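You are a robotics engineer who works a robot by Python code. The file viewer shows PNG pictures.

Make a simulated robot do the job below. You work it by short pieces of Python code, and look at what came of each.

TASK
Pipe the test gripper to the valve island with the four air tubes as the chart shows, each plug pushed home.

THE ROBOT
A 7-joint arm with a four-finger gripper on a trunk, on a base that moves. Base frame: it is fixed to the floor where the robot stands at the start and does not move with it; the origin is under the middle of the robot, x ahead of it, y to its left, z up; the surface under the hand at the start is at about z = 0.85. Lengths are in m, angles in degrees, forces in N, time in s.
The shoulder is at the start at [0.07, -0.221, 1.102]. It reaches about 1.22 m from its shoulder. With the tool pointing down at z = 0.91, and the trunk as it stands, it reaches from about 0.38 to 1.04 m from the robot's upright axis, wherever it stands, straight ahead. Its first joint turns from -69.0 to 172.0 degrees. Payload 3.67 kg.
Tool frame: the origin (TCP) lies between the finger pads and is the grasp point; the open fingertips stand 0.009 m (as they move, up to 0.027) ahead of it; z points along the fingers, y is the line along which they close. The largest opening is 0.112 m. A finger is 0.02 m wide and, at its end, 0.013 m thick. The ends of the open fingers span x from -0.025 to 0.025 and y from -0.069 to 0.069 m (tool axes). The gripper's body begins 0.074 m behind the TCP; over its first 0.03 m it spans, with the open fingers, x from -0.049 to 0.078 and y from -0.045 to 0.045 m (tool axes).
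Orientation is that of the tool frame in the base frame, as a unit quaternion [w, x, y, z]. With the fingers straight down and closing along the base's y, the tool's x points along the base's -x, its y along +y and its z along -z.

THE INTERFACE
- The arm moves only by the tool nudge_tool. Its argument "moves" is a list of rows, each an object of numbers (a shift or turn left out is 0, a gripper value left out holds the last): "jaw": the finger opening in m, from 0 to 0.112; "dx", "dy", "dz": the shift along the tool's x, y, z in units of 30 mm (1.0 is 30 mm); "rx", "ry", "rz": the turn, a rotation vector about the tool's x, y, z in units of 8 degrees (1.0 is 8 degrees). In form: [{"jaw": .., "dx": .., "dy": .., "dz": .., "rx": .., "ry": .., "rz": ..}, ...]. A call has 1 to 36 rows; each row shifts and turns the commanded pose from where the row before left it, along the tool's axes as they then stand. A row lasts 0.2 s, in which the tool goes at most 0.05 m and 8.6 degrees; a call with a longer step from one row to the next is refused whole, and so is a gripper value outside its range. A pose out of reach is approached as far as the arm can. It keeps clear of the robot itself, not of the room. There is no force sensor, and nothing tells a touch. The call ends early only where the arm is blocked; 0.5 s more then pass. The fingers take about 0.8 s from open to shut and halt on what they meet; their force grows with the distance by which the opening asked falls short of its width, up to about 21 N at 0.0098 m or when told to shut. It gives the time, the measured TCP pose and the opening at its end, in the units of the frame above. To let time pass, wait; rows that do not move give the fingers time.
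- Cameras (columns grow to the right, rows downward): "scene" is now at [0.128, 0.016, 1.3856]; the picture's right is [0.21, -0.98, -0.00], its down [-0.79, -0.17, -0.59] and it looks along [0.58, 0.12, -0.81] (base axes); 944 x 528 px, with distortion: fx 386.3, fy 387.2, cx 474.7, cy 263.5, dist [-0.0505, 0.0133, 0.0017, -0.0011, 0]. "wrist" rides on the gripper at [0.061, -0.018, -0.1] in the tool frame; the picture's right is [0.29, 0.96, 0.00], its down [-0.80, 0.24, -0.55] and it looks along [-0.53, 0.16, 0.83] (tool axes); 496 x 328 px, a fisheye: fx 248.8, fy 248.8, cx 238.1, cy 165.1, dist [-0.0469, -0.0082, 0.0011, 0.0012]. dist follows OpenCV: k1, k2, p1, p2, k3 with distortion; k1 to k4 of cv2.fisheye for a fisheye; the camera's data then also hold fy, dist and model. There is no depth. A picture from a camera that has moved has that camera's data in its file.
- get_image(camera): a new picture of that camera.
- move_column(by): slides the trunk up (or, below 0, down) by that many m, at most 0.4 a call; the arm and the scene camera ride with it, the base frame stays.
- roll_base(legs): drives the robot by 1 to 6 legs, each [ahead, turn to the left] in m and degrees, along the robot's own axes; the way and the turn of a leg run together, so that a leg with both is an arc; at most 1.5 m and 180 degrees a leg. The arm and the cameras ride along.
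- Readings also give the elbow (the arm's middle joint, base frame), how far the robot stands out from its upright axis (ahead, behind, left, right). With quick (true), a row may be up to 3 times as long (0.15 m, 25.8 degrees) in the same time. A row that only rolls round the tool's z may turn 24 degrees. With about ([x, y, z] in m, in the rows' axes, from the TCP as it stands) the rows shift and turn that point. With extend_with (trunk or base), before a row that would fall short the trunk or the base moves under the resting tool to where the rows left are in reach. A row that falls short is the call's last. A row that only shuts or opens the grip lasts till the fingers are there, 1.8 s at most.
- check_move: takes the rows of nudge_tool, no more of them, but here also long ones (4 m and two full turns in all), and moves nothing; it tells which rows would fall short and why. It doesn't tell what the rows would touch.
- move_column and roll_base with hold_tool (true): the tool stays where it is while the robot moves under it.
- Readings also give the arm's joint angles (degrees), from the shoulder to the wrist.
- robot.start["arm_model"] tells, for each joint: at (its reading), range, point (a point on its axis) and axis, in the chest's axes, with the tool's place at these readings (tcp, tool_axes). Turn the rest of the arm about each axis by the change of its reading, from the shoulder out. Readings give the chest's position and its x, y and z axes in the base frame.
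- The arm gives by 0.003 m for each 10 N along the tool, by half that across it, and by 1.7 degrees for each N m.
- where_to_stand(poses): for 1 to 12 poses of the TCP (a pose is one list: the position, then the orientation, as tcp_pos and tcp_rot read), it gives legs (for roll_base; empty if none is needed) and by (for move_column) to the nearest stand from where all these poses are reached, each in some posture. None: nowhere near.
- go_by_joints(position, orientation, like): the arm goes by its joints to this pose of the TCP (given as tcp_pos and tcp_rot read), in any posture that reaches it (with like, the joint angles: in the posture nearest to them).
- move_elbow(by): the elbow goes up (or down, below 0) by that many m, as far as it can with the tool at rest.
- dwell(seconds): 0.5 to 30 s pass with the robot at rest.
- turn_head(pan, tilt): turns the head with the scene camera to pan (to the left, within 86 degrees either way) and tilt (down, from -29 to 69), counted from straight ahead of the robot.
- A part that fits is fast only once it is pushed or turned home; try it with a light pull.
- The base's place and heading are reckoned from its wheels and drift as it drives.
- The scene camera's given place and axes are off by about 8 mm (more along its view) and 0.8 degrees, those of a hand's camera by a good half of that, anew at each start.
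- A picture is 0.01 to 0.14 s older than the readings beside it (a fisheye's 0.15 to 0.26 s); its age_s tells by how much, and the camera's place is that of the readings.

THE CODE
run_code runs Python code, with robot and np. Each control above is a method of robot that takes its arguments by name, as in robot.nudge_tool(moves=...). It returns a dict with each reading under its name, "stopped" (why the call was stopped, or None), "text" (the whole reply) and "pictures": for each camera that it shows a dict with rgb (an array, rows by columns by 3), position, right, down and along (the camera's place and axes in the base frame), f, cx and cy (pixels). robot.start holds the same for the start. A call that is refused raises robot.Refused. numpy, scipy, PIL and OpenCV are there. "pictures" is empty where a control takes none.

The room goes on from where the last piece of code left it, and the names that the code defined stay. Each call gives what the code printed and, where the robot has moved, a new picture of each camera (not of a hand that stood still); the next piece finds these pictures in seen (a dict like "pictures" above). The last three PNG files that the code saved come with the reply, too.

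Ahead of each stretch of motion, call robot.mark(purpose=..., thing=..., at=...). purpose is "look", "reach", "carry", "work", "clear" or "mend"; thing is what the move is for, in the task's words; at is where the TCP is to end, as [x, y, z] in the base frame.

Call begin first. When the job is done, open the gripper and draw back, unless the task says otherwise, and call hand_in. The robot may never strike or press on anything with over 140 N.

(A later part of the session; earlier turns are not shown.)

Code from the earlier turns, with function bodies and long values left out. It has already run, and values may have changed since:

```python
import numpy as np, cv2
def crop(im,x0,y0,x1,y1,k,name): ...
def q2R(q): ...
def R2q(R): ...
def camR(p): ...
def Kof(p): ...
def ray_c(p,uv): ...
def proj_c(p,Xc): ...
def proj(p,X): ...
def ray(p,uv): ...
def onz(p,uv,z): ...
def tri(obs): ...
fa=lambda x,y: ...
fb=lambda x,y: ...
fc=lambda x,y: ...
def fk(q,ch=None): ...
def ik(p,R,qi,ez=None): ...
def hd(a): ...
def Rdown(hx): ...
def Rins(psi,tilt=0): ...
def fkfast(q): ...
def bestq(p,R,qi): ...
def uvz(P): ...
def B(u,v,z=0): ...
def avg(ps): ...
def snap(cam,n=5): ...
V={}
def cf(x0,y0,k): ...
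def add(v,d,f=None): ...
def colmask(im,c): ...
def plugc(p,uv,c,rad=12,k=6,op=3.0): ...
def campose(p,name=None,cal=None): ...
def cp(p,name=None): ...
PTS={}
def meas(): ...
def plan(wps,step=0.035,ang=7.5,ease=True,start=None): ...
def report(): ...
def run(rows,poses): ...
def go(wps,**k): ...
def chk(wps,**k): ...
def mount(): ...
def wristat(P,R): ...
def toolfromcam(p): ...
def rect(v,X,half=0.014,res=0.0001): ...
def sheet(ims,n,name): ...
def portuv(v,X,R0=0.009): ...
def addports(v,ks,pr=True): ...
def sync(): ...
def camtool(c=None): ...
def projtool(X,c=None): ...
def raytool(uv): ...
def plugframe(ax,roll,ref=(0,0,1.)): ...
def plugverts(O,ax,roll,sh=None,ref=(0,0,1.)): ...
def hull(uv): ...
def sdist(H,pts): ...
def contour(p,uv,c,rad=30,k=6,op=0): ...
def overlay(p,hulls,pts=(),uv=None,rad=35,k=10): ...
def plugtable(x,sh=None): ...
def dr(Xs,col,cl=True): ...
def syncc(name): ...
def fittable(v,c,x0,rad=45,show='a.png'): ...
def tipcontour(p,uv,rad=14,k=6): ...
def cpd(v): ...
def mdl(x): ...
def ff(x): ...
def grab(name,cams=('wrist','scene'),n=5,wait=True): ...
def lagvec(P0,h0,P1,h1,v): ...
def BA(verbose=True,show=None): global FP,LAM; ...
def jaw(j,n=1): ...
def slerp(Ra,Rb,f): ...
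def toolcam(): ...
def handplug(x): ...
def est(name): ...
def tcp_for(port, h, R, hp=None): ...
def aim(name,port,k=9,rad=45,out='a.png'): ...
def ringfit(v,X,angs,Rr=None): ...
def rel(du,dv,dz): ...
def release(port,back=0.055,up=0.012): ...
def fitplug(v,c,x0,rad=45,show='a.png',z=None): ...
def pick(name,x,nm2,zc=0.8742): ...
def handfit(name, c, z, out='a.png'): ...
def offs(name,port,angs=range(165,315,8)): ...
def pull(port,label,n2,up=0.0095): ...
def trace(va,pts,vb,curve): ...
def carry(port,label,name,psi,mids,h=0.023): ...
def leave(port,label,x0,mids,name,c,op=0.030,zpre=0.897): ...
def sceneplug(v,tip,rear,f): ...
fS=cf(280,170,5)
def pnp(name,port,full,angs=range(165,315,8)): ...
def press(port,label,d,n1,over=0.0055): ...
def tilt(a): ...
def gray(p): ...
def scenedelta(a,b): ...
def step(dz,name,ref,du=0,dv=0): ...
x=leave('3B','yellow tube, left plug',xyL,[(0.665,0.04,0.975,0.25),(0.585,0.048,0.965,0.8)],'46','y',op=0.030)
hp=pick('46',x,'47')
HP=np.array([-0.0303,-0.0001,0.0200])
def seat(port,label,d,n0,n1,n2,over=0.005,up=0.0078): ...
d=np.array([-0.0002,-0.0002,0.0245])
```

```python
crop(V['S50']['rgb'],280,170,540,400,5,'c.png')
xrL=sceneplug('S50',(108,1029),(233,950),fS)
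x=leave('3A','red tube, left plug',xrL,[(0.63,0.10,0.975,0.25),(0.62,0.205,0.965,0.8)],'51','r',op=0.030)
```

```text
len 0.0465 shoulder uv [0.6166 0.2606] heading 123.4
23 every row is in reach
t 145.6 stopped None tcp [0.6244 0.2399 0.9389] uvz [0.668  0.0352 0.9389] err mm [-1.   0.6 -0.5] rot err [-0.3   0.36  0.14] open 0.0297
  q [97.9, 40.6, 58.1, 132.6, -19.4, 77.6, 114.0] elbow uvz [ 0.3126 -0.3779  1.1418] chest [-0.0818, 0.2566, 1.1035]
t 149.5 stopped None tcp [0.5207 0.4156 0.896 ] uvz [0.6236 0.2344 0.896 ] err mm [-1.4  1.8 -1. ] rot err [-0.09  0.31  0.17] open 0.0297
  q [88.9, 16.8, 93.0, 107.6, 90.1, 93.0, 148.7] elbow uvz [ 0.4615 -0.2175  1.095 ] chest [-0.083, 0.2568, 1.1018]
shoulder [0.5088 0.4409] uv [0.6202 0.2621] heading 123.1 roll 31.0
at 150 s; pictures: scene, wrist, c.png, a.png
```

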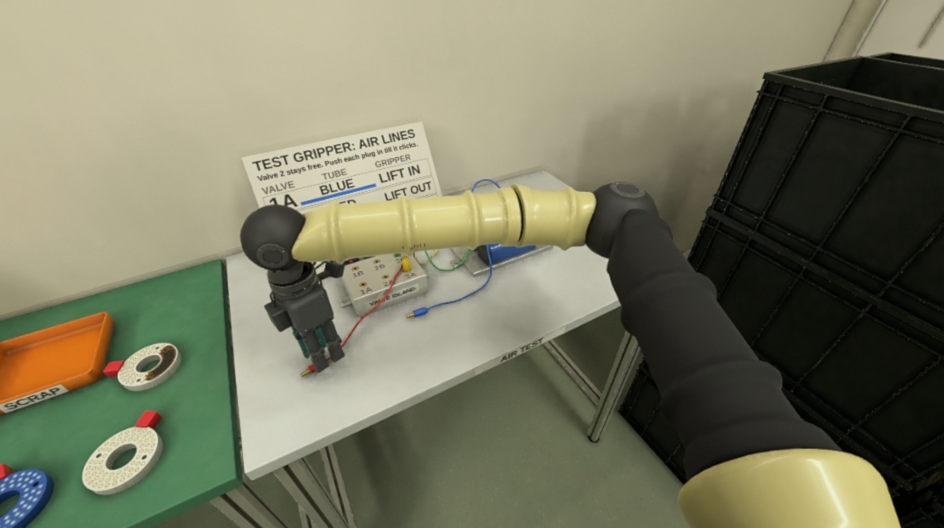

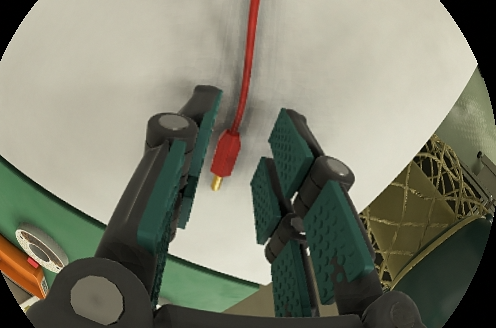

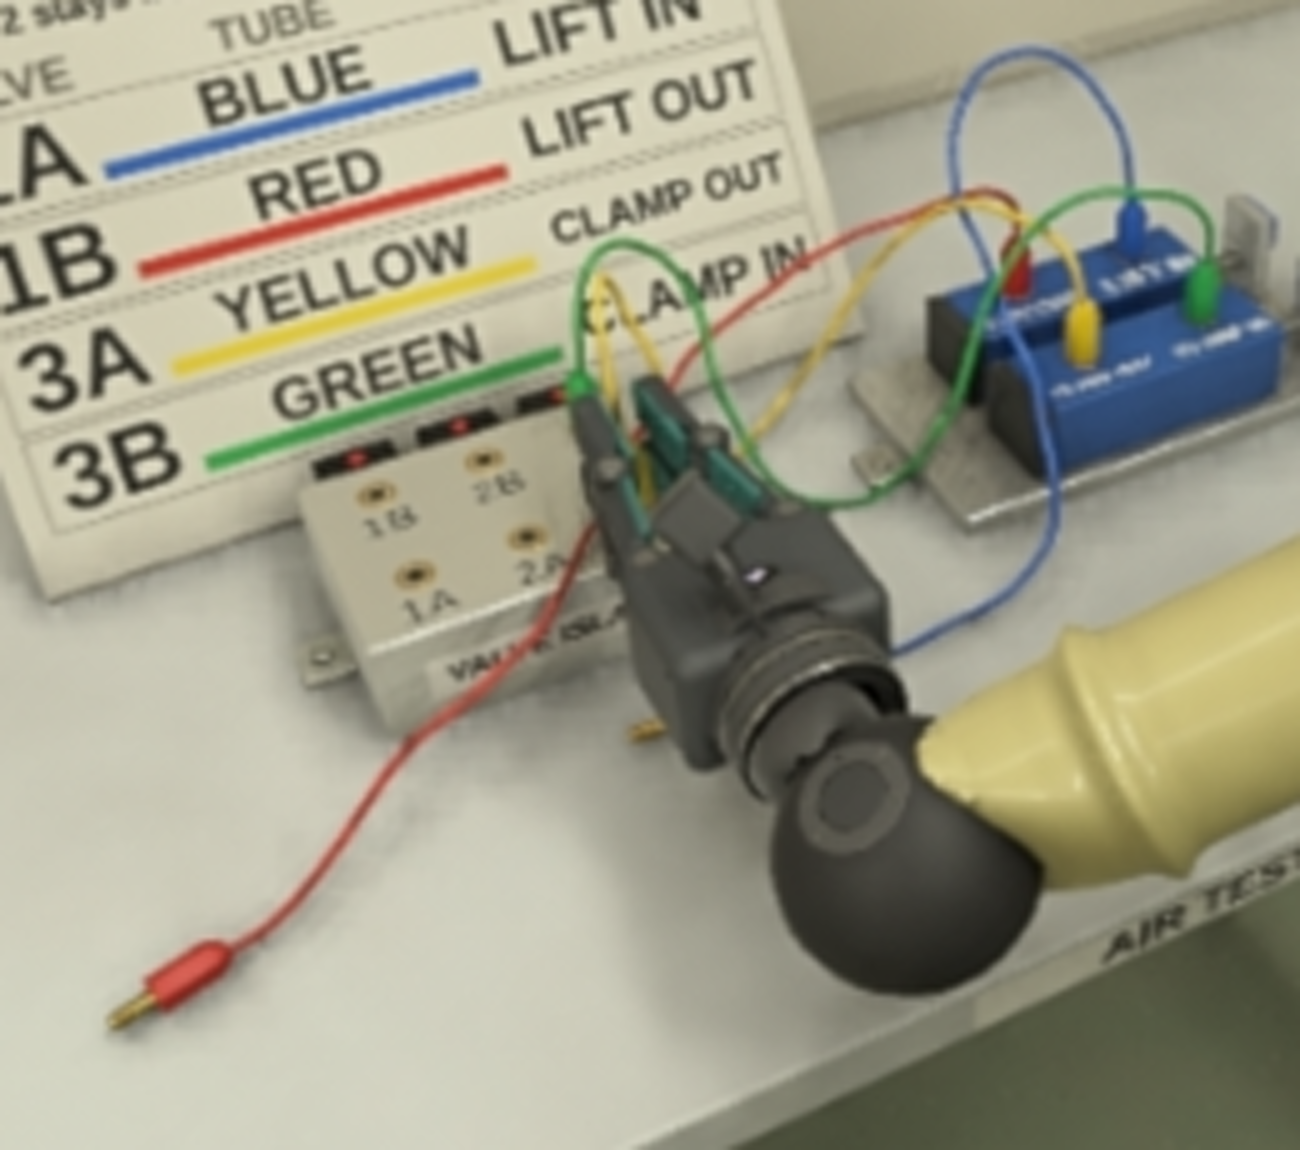

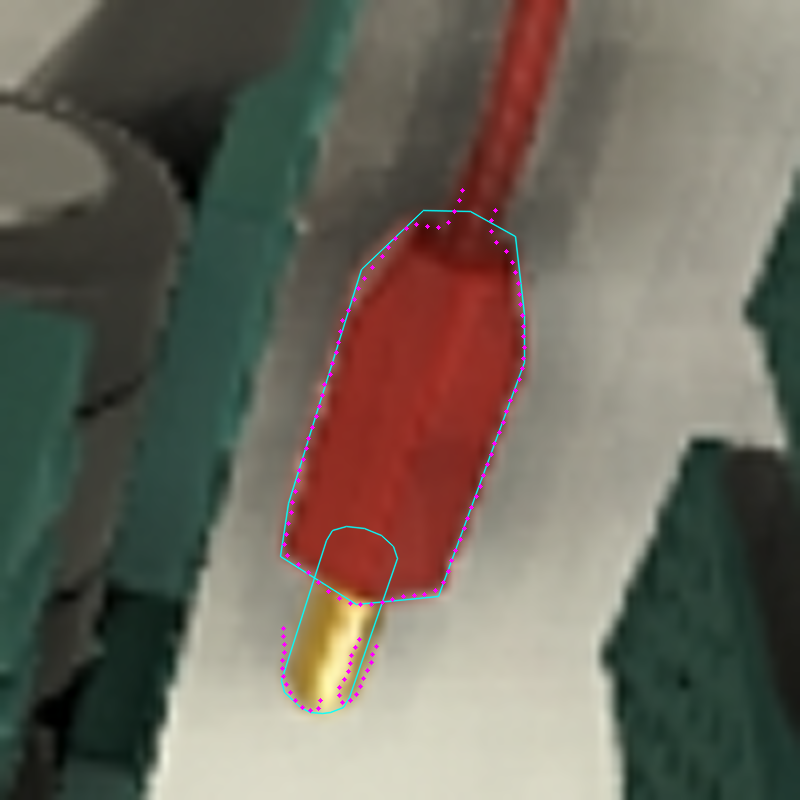

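```python
OFF=0.030
hp=pick('51',x,'52'); HP=handfit('52','r',hp[2])
```

```text
shift mm [3.1 0.9]
t 151.3 stopped None tcp [0.5241 0.417  0.8773] uvz [0.6273 0.2346 0.8773] err mm [-1.1  1.3  3.1] rot err [ 0.1  -0.05 -0.39] open 0.0297
  q [88.0, 16.7, 91.7, 107.2, 88.5, 91.7, 149.2] elbow uvz [ 0.459  -0.2133  1.0839] chest [-0.0834, 0.2566, 1.1019]
t 152.0 stopped None tcp [0.524  0.4159 0.8776] uvz [0.6269 0.2336 0.8776] err mm [-1.2  0.2  3.4] rot err [ 0.1  -0.05 -0.29] open 0.0155
  q [88.0, 16.8, 91.7, 107.3, 88.5, 91.6, 149.1] elbow uvz [ 0.4596 -0.2164  1.0862] chest [-0.0833, 0.2566, 1.1018]
expected shoulder in tool [-0.0294  0.0002  0.0207]
held [-0.0322  0.0002  0.0021  0.6075]
at 153 s; pictures: scene, wrist, a.png
```

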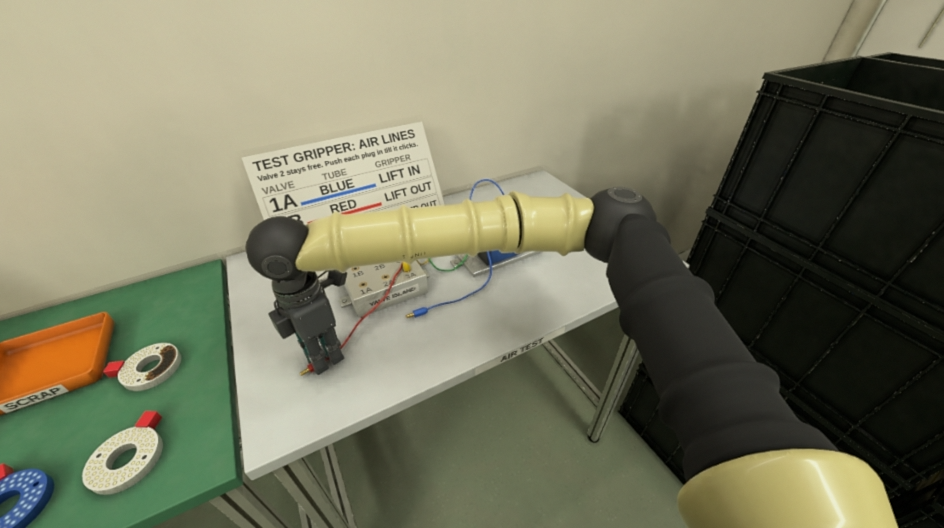

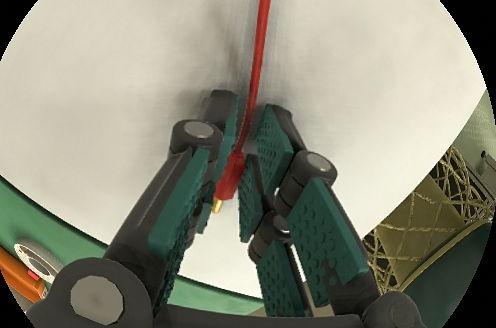

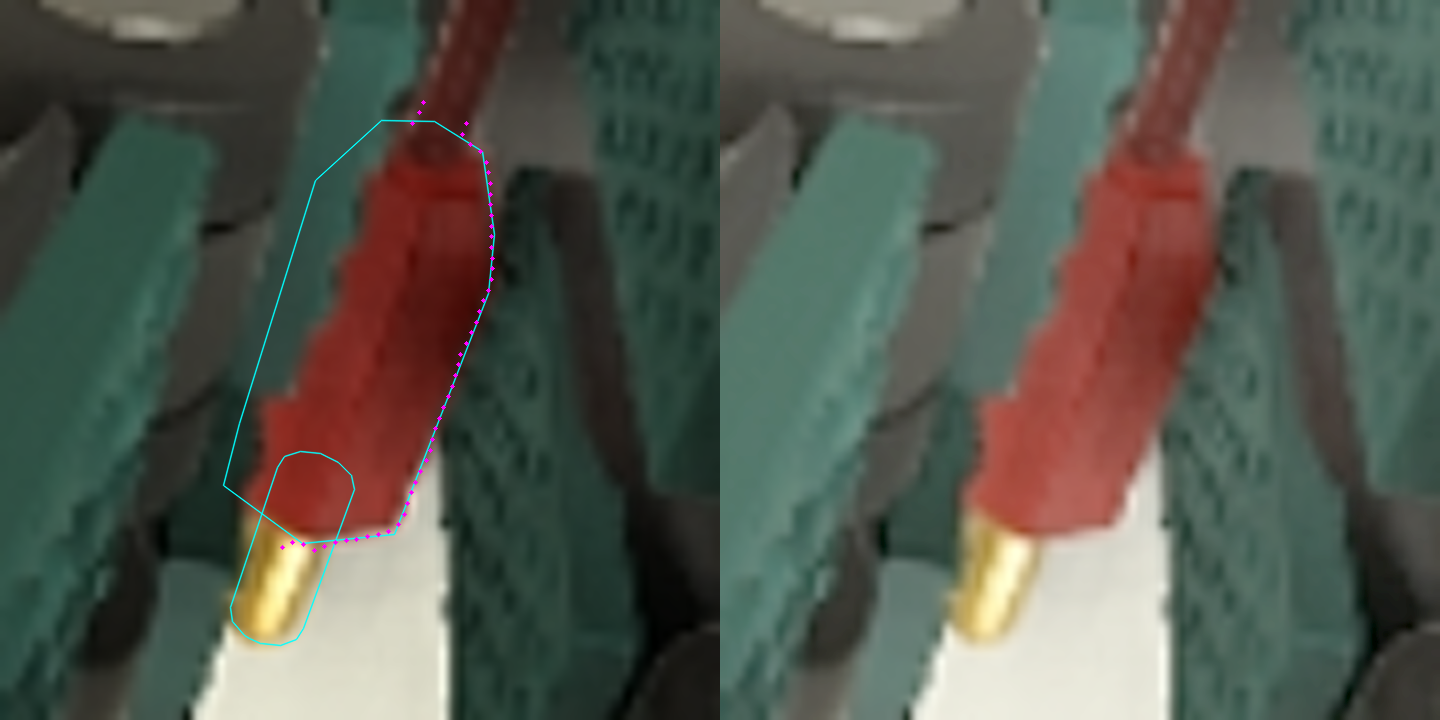

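```python
HP=np.array([-0.0313,-0.0001,0.0200]); ADJ=B(0.001,0.0003,0)
d=carry('1B','red tube, plug to 1B','53',18,[(0.665,0.175,0.99,0.45),(0.745,0.13,1.01,0.92)],h=0.024)
crop(V['S53']['rgb'],260,150,560,390,5,'b.png')
```

```text
18 every row is in reach
t 156.6 stopped None tcp [0.6917 0.3583 0.9571] uvz [0.7686 0.127  0.9571] err mm [-1.6  0.1  2. ] rot err [-0.09  0.07 -0.18] open 0.0155
  q [104.7, 22.5, 55.9, 119.4, -8.3, 78.8, 121.8] elbow uvz [ 0.4169 -0.2608  1.2083] chest [-0.0829, 0.2568, 1.1018]
shoulder-port by readings (u,v,z) mm [-0.1  0.7 26.5] axis lean deg [0.15 0.01]
shoulder - ring by camera [-0.83  0.5  26.84] by readings [-0.08  0.74 26.51] n 19 res 0.07
at 157 s; pictures: scene, wrist, a.png, b.png
```

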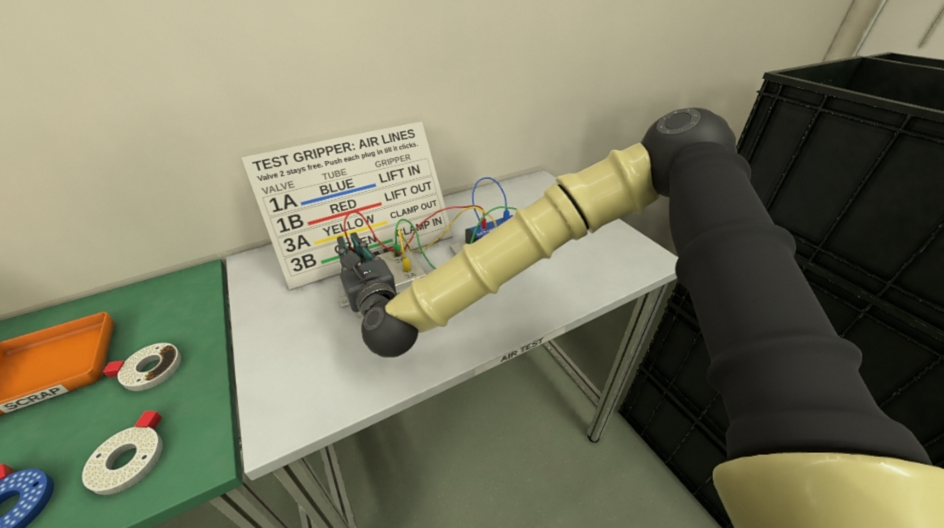

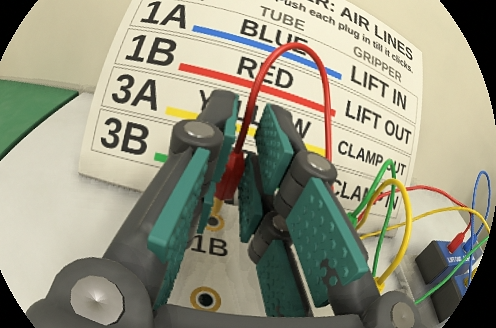

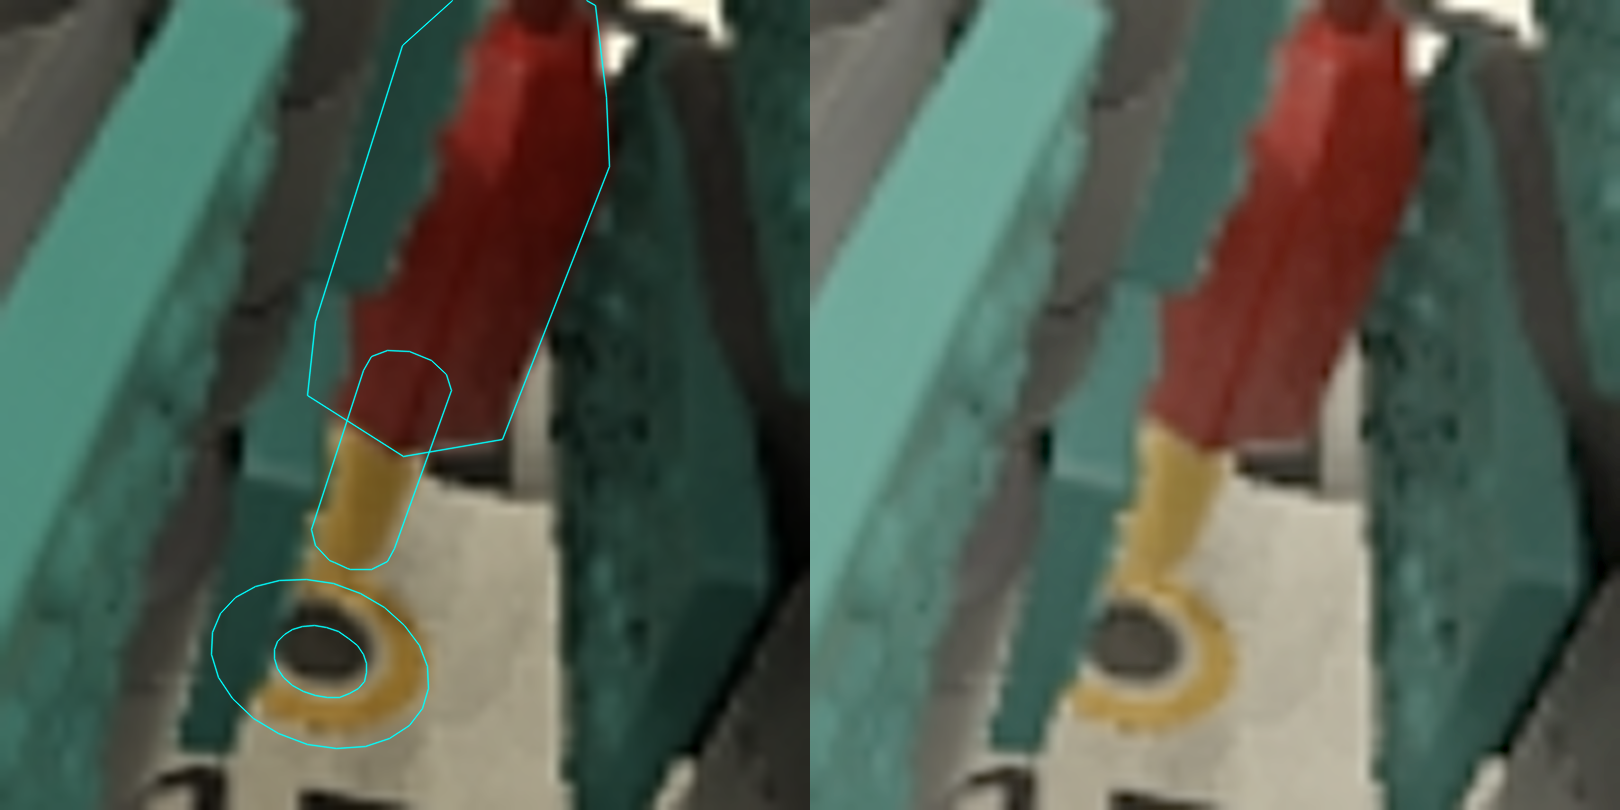

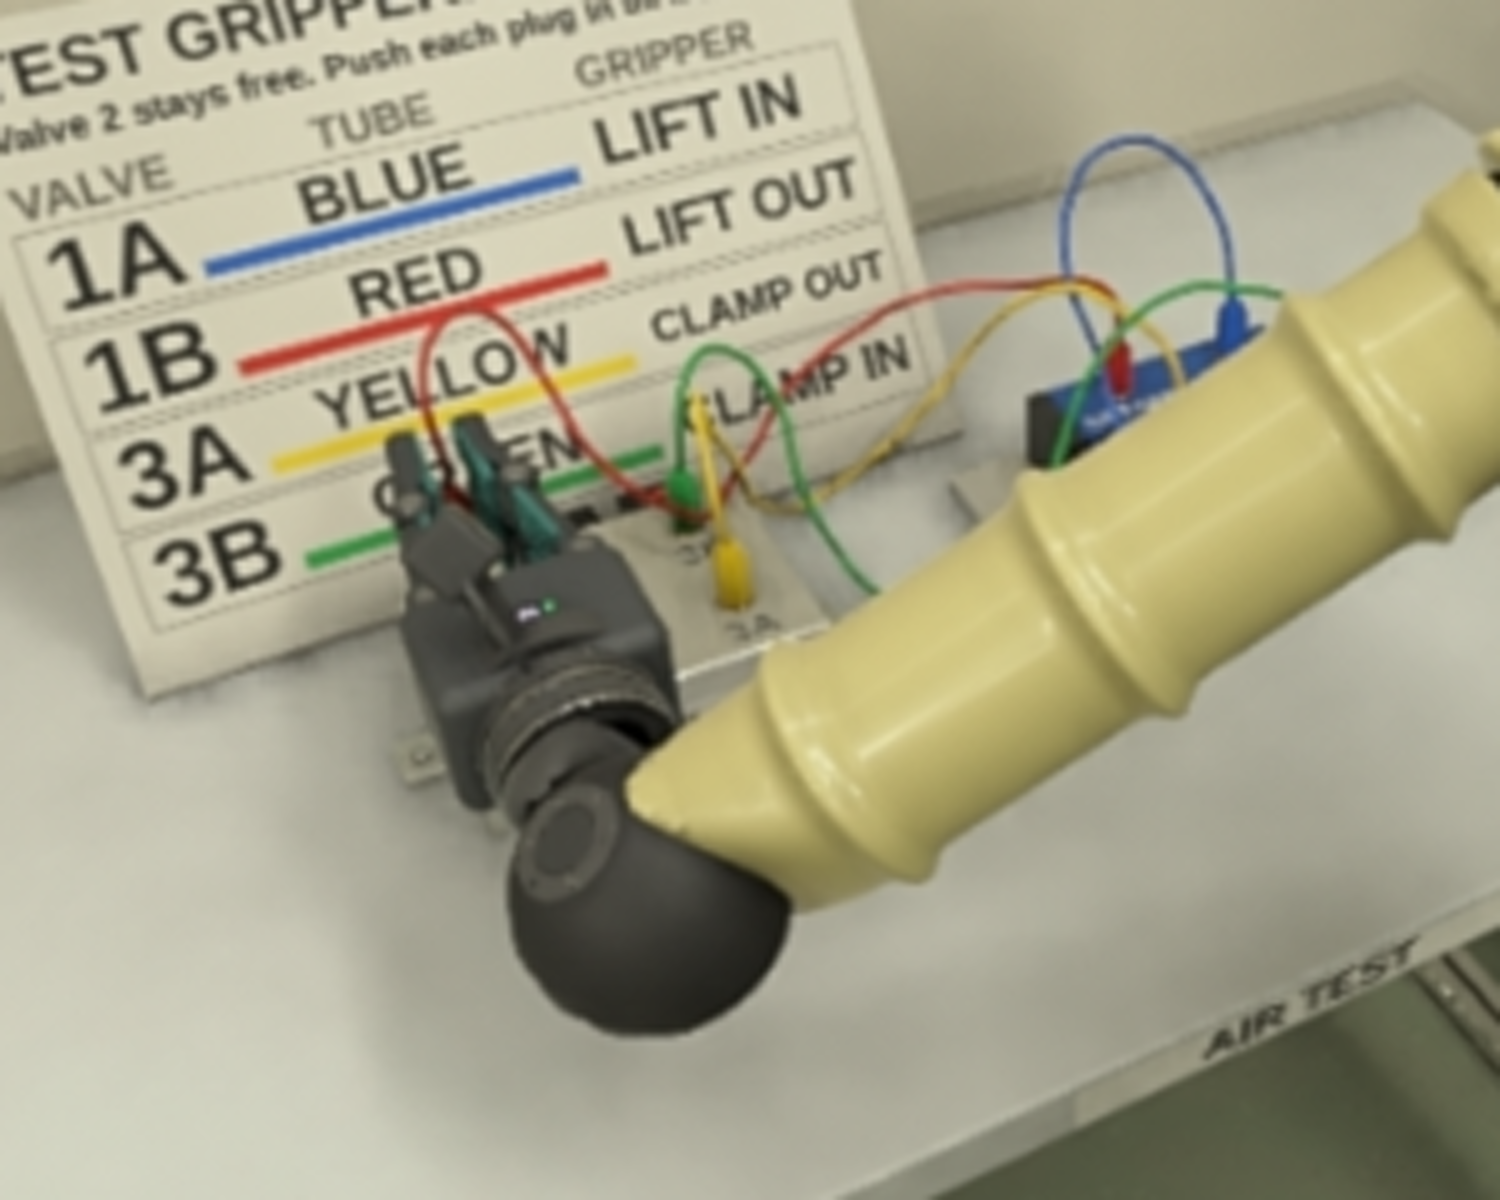

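```python
d=np.array([-0.0006,0.0005,0.0260])
seat('1B','red tube in 1B',d,'53','54','55',up=0.0076)
```

```text
t 158.7 stopped None tcp [0.6921 0.3568 0.9319] uvz [0.7685 0.1255 0.9319] err mm [-1.9 -1.1  7.8] rot err [ 0.32 -0.44 -0.19] open 0.0148
  q [102.2, 22.0, 54.9, 118.3, -11.3, 79.8, 122.9] elbow uvz [ 0.4246 -0.2624  1.185 ] chest [-0.0835, 0.2569, 1.1002]
shoulder-port by readings (u,v,z) mm [-0.1  0.4  0.8] axis lean deg [-0.57 -0.06]
press pitch [-0.004 -0.073  0.003]
t 159.9 stopped None tcp [0.6938 0.3576 0.9317] uvz [0.7703 0.1257 0.9317] err mm [-0.2 -0.3  0. ] rot err [ 0.02  0.41 -0.18] open 0.0148
  q [103.0, 21.9, 54.7, 118.5, -10.1, 79.3, 123.0] elbow uvz [ 0.422  -0.2584  1.1925] chest [-0.0816, 0.2572, 1.1]
shoulder-port by readings (u,v,z) mm [1.  0.3 0.5] axis lean deg [ 0.36 -0.18]
pull pitch [-0.021  0.026  0.01 ]
at 160 s; pictures: scene, wrist, a.png, b.png
```

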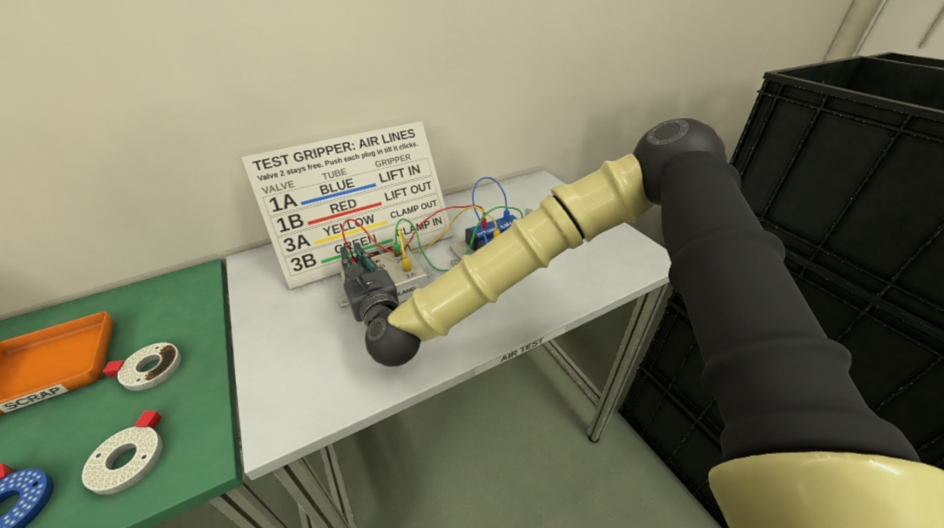

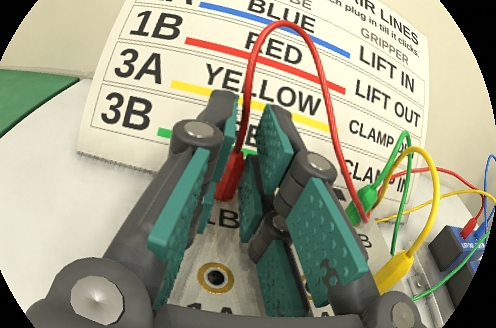

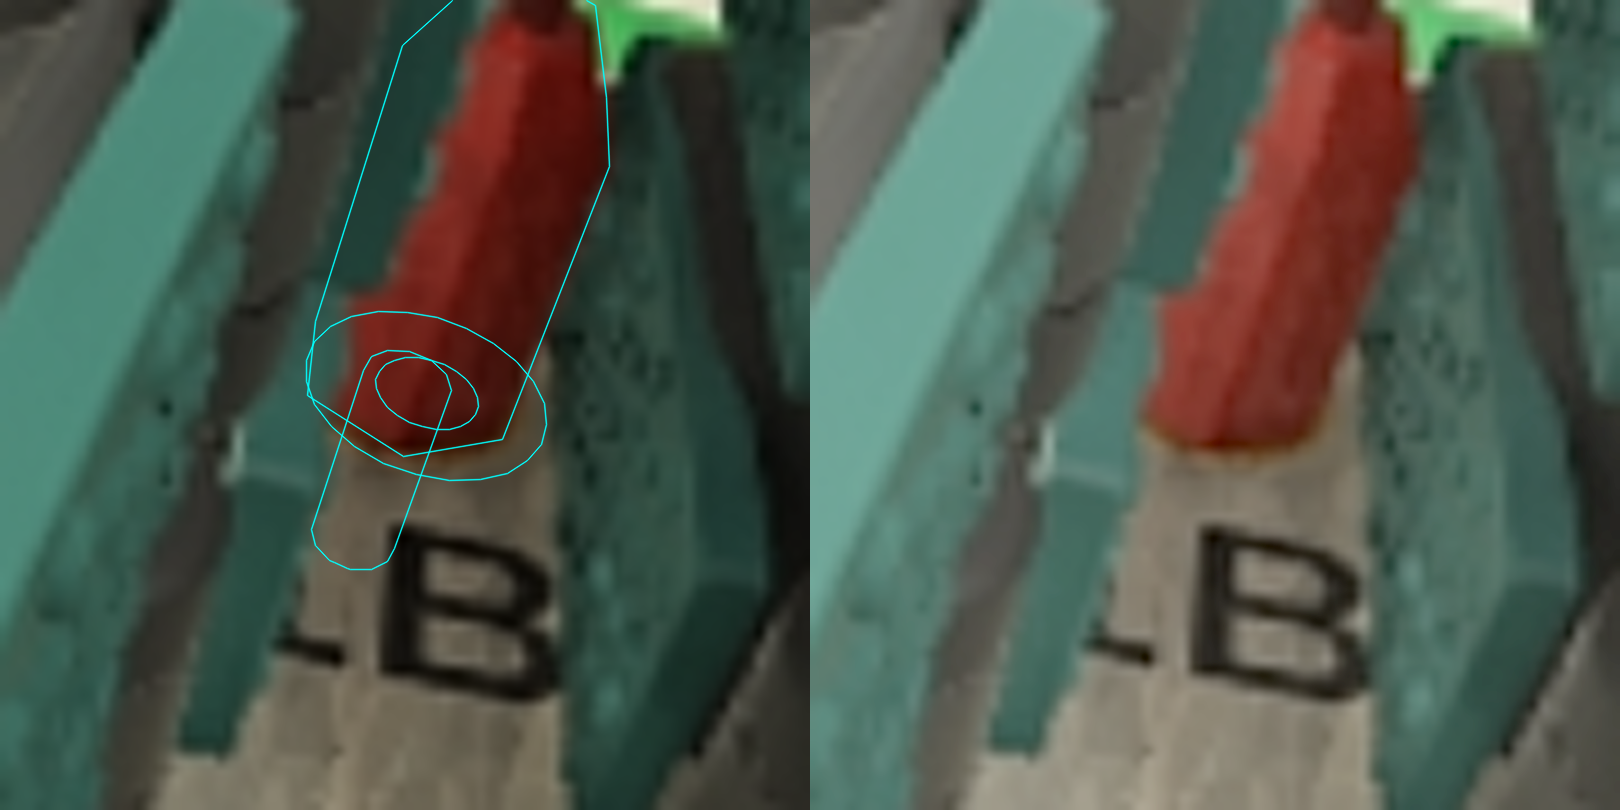

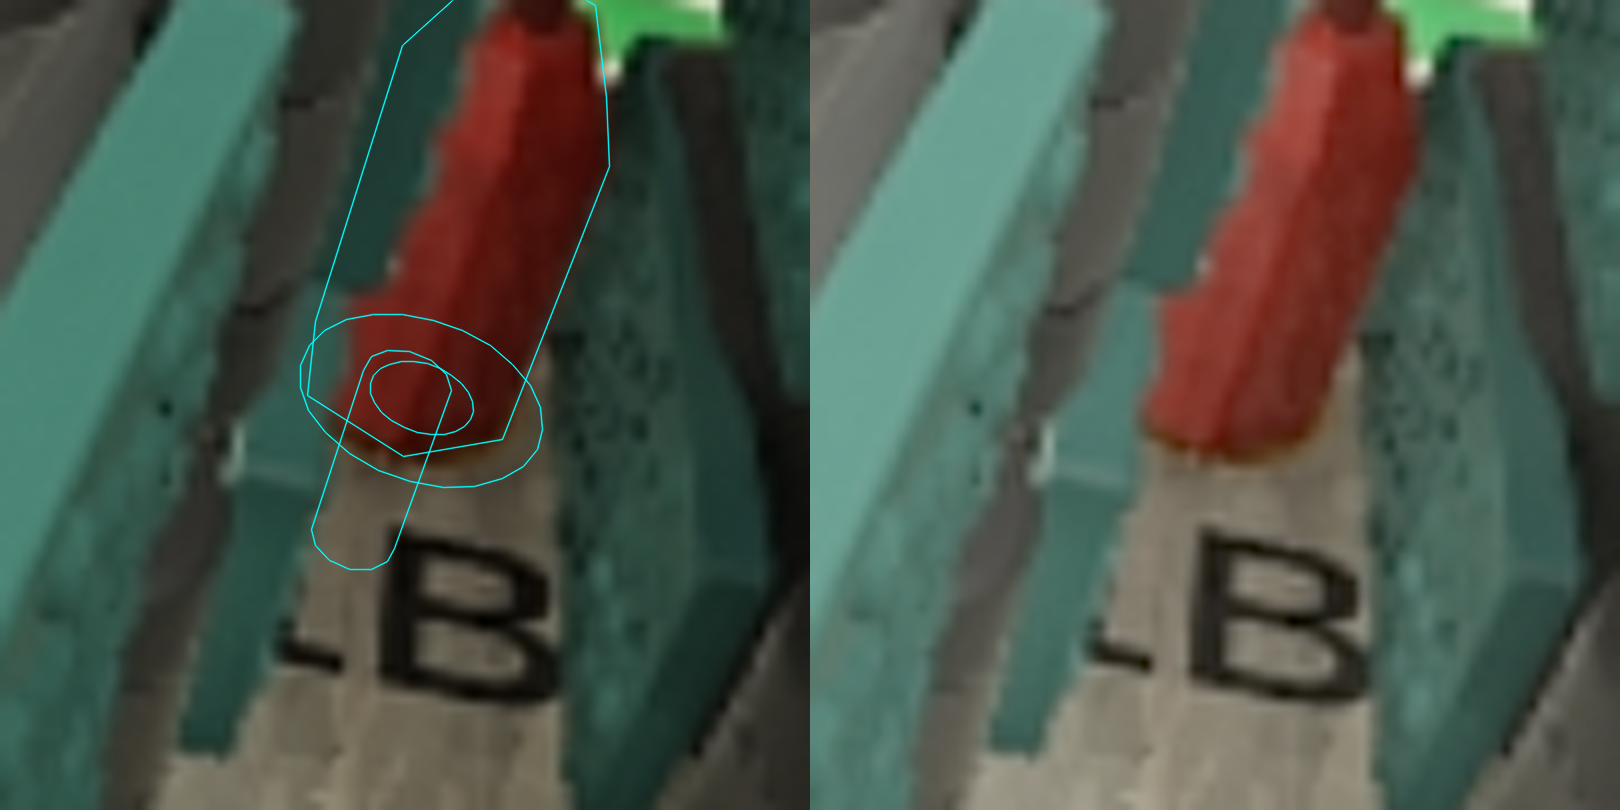

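```python
crop(V['S52']['rgb'],280,170,540,400,5,'c.png')
xbL=sceneplug('S52',(629,733),(741,695),fS)
x=leave('1B','blue tube, left plug',xbL,[(0.66,0.11,0.972,0.2),(0.642,0.05,0.965,0.8)],'56','b',op=0.027)
```

```text
len 0.0463 shoulder uv [0.6513 0.0568] heading 104.9
24 every row is in reach
t 162.1 stopped None tcp [0.6516 0.3432 0.9404] uvz [0.7258 0.125  0.9404] err mm [ 0.4 -0.8  1.7] rot err [-0.15 -0.11 -0.1 ] open 0.0277
  q [103.5, 23.6, 54.5, 124.6, -10.7, 83.7, 121.7] elbow uvz [ 0.4133 -0.2746  1.1929] chest [-0.0816, 0.2569, 1.1004]
t 166.2 stopped None tcp [0.6076 0.2258 0.8979] uvz [0.6476 0.027  0.8979] err mm [-2.  -0.5  0.9] rot err [ 0.07  0.09 -0.38] open 0.0277
  q [86.0, 35.6, 96.8, 108.7, 88.5, 95.2, 149.8] elbow uvz [ 0.3518 -0.3497  1.0786] chest [-0.0824, 0.256, 1.1041]
shoulder [0.6034 0.2576] uv [0.6534 0.0586] heading 104.1 roll 27.0
at 167 s; pictures: scene, wrist, c.png, a.png
```

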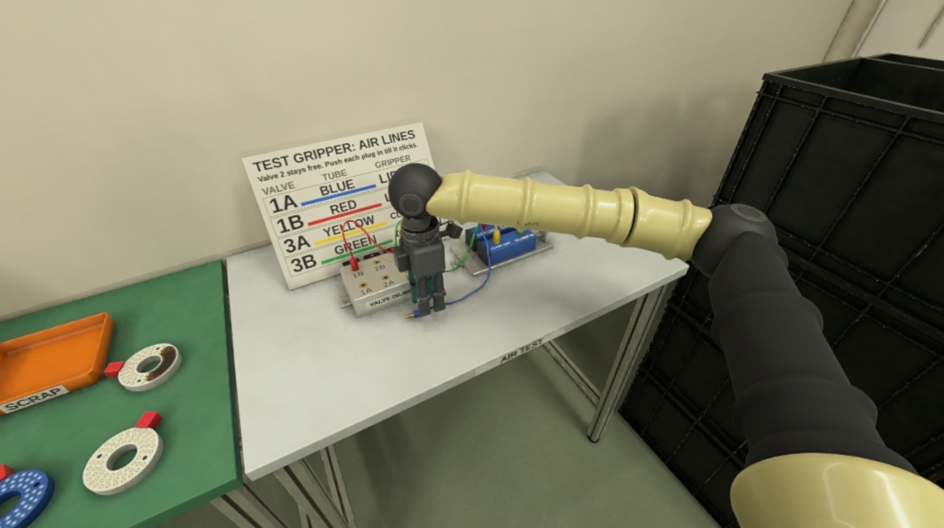

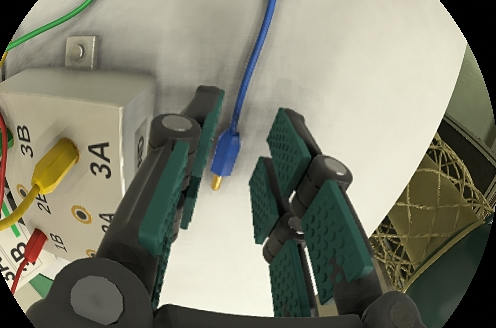

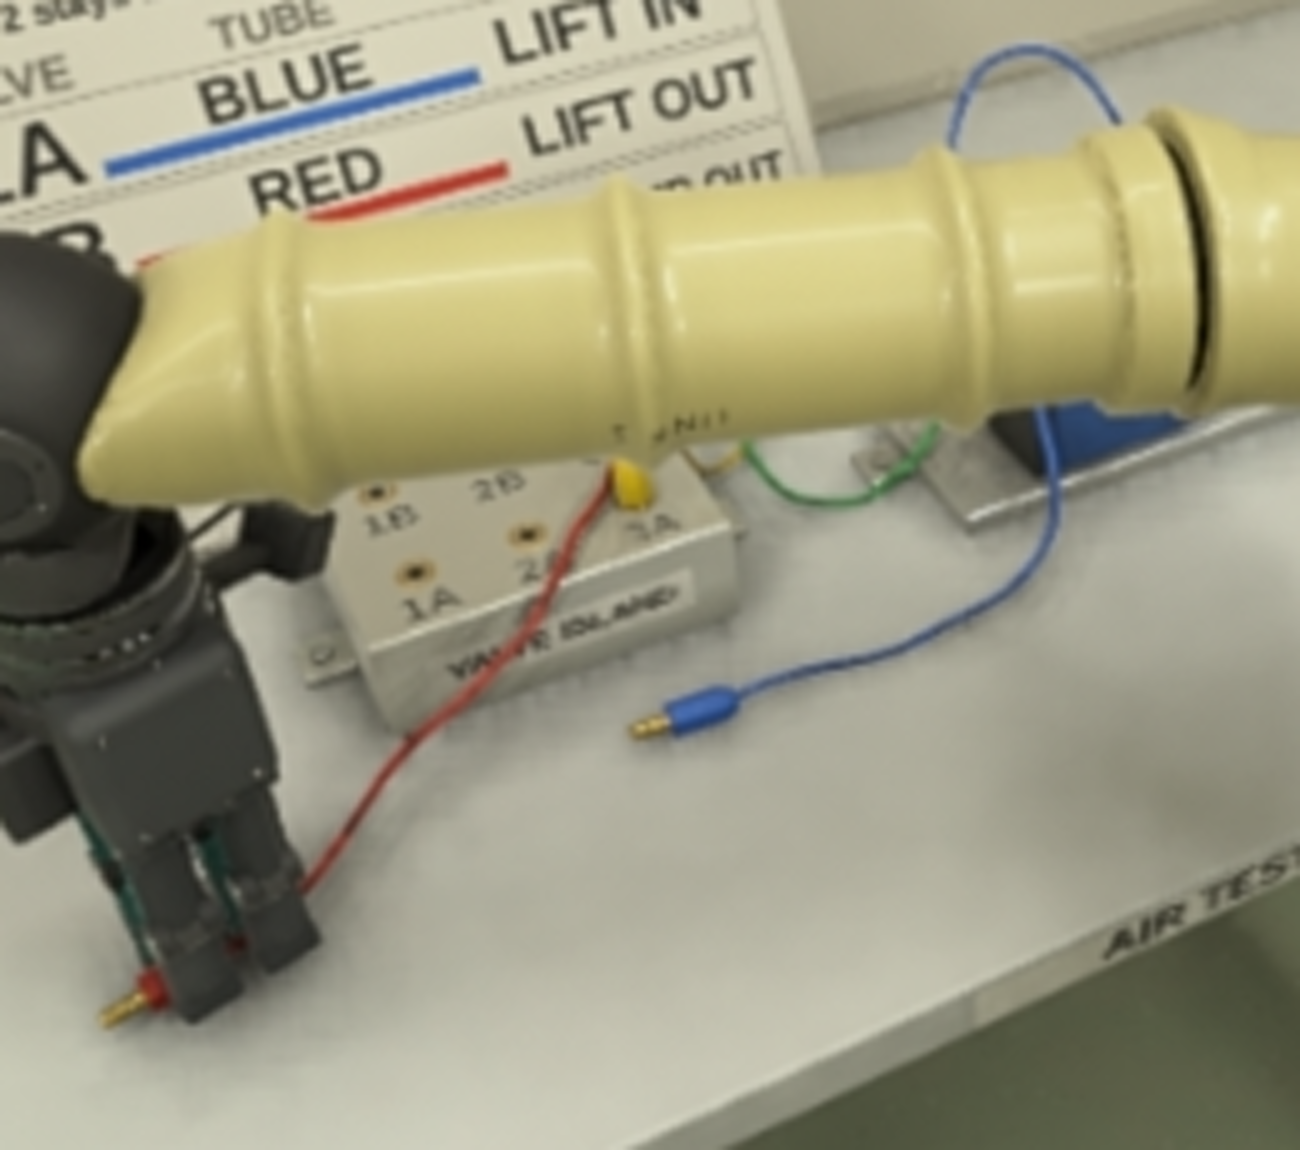

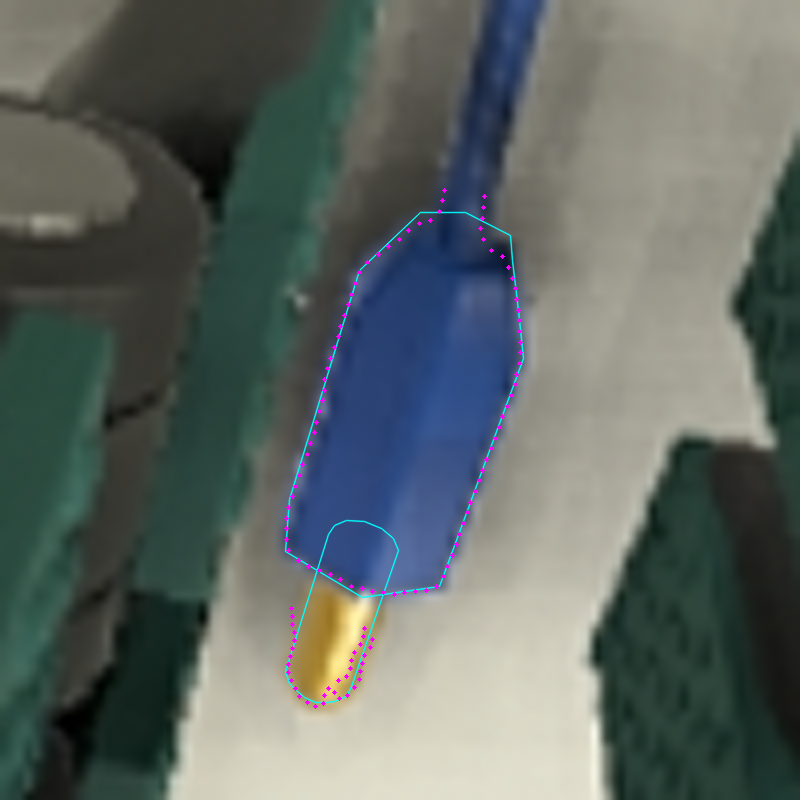

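```python
OFF=0.029
hp=pick('56',x,'57'); HP=handfit('57','b',0.020)
```

```text
shift mm [2.1 3.3]
t 167.8 stopped None tcp [0.6112 0.2296 0.8761] uvz [0.6522 0.0295 0.8761] err mm [0.8 0.1 1.9] rot err [ 0.    0.   -0.09] open 0.0277
  q [84.5, 35.2, 96.3, 108.2, 86.7, 94.4, 150.2] elbow uvz [ 0.3533 -0.348   1.0649] chest [-0.0828, 0.2558, 1.1038]
t 168.6 stopped None tcp [0.6108 0.2299 0.8756] uvz [0.6519 0.0299 0.8756] err mm [0.4 0.4 1.4] rot err [ 0.    0.   -0.09] open 0.0147
  q [84.5, 35.2, 96.2, 108.3, 86.7, 94.3, 150.1] elbow uvz [ 0.353  -0.3469  1.0628] chest [-0.0836, 0.2561, 1.1025]
expected shoulder in tool [-0.0288  0.0002  0.0193]
held [-0.0278 -0.0003 -0.0007  0.4858]
at 169 s; pictures: scene, wrist, a.png
```

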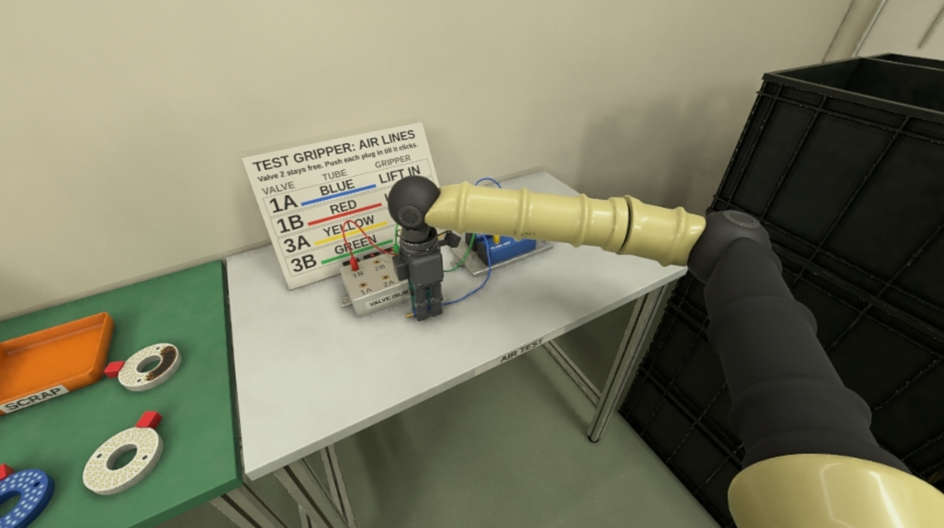

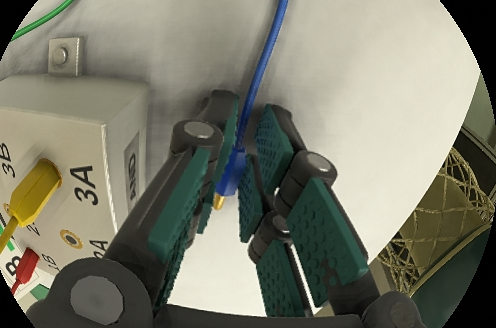

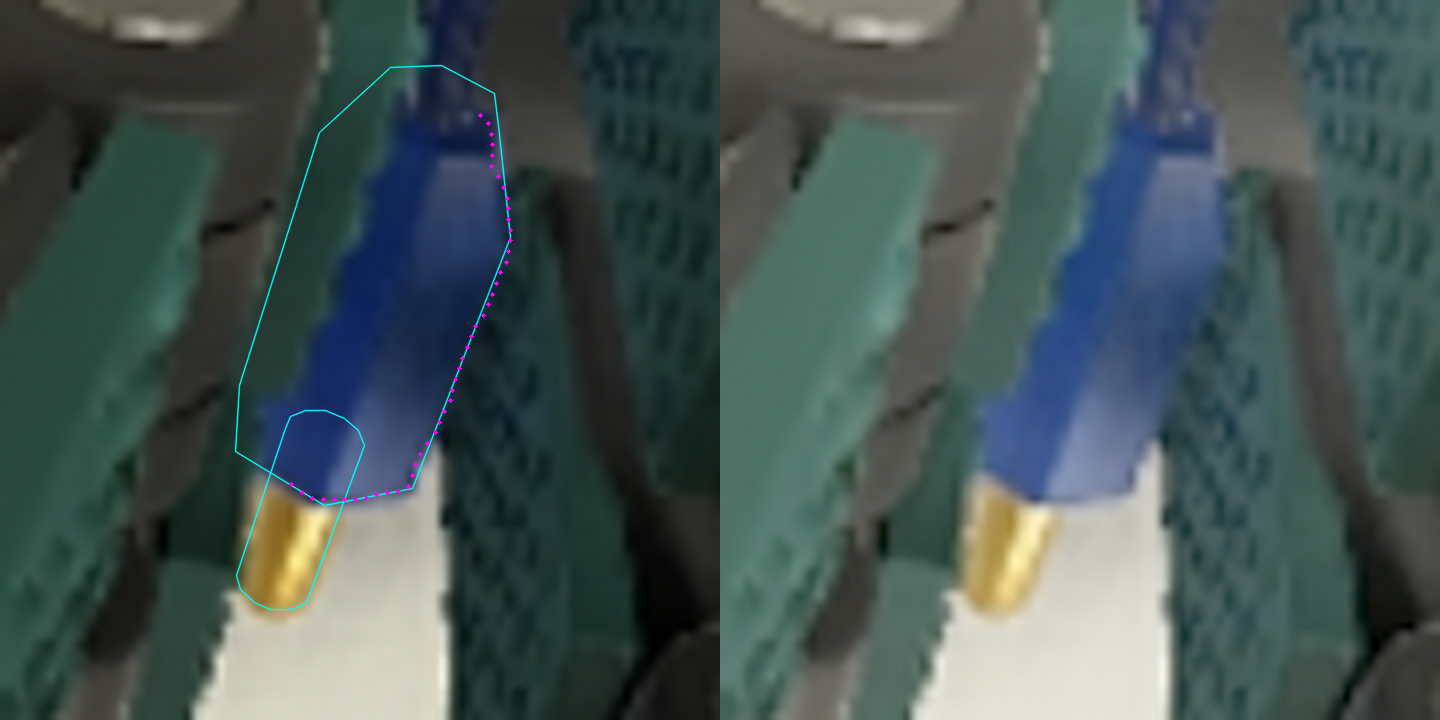

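```python
HP=np.array([-0.0280,-0.0001,0.0198]); ADJ=B(0.001,0.0,0)
d=carry('1A','blue tube, plug to 1A','58',18,[(0.652,0.06,0.965,0.45),(0.69,0.118,0.978,0.92)],h=0.024)
crop(V['S58']['rgb'],260,150,560,390,5,'b.png')
```

```text
19 every row is in reach
t 173.4 stopped None tcp [0.6388 0.3382 0.9514] uvz [0.712  0.1242 0.9514] err mm [-1.6 -2.6 -0.4] rot err [-0.11  0.15 -0.01] open 0.0147
  q [102.6, 25.4, 56.8, 126.5, -10.6, 83.8, 119.0] elbow uvz [ 0.4068 -0.2846  1.1893] chest [-0.0831, 0.2562, 1.102]
shoulder-port by readings (u,v,z) mm [-0.4 -0.9 23.9] axis lean deg [ 0.27 -0.01]
shoulder - ring by camera [-0.68 -1.01 24.29] by readings [-0.4  -0.91 23.94] n 19 res 0.1
at 174 s; pictures: scene, wrist, a.png, b.png
```

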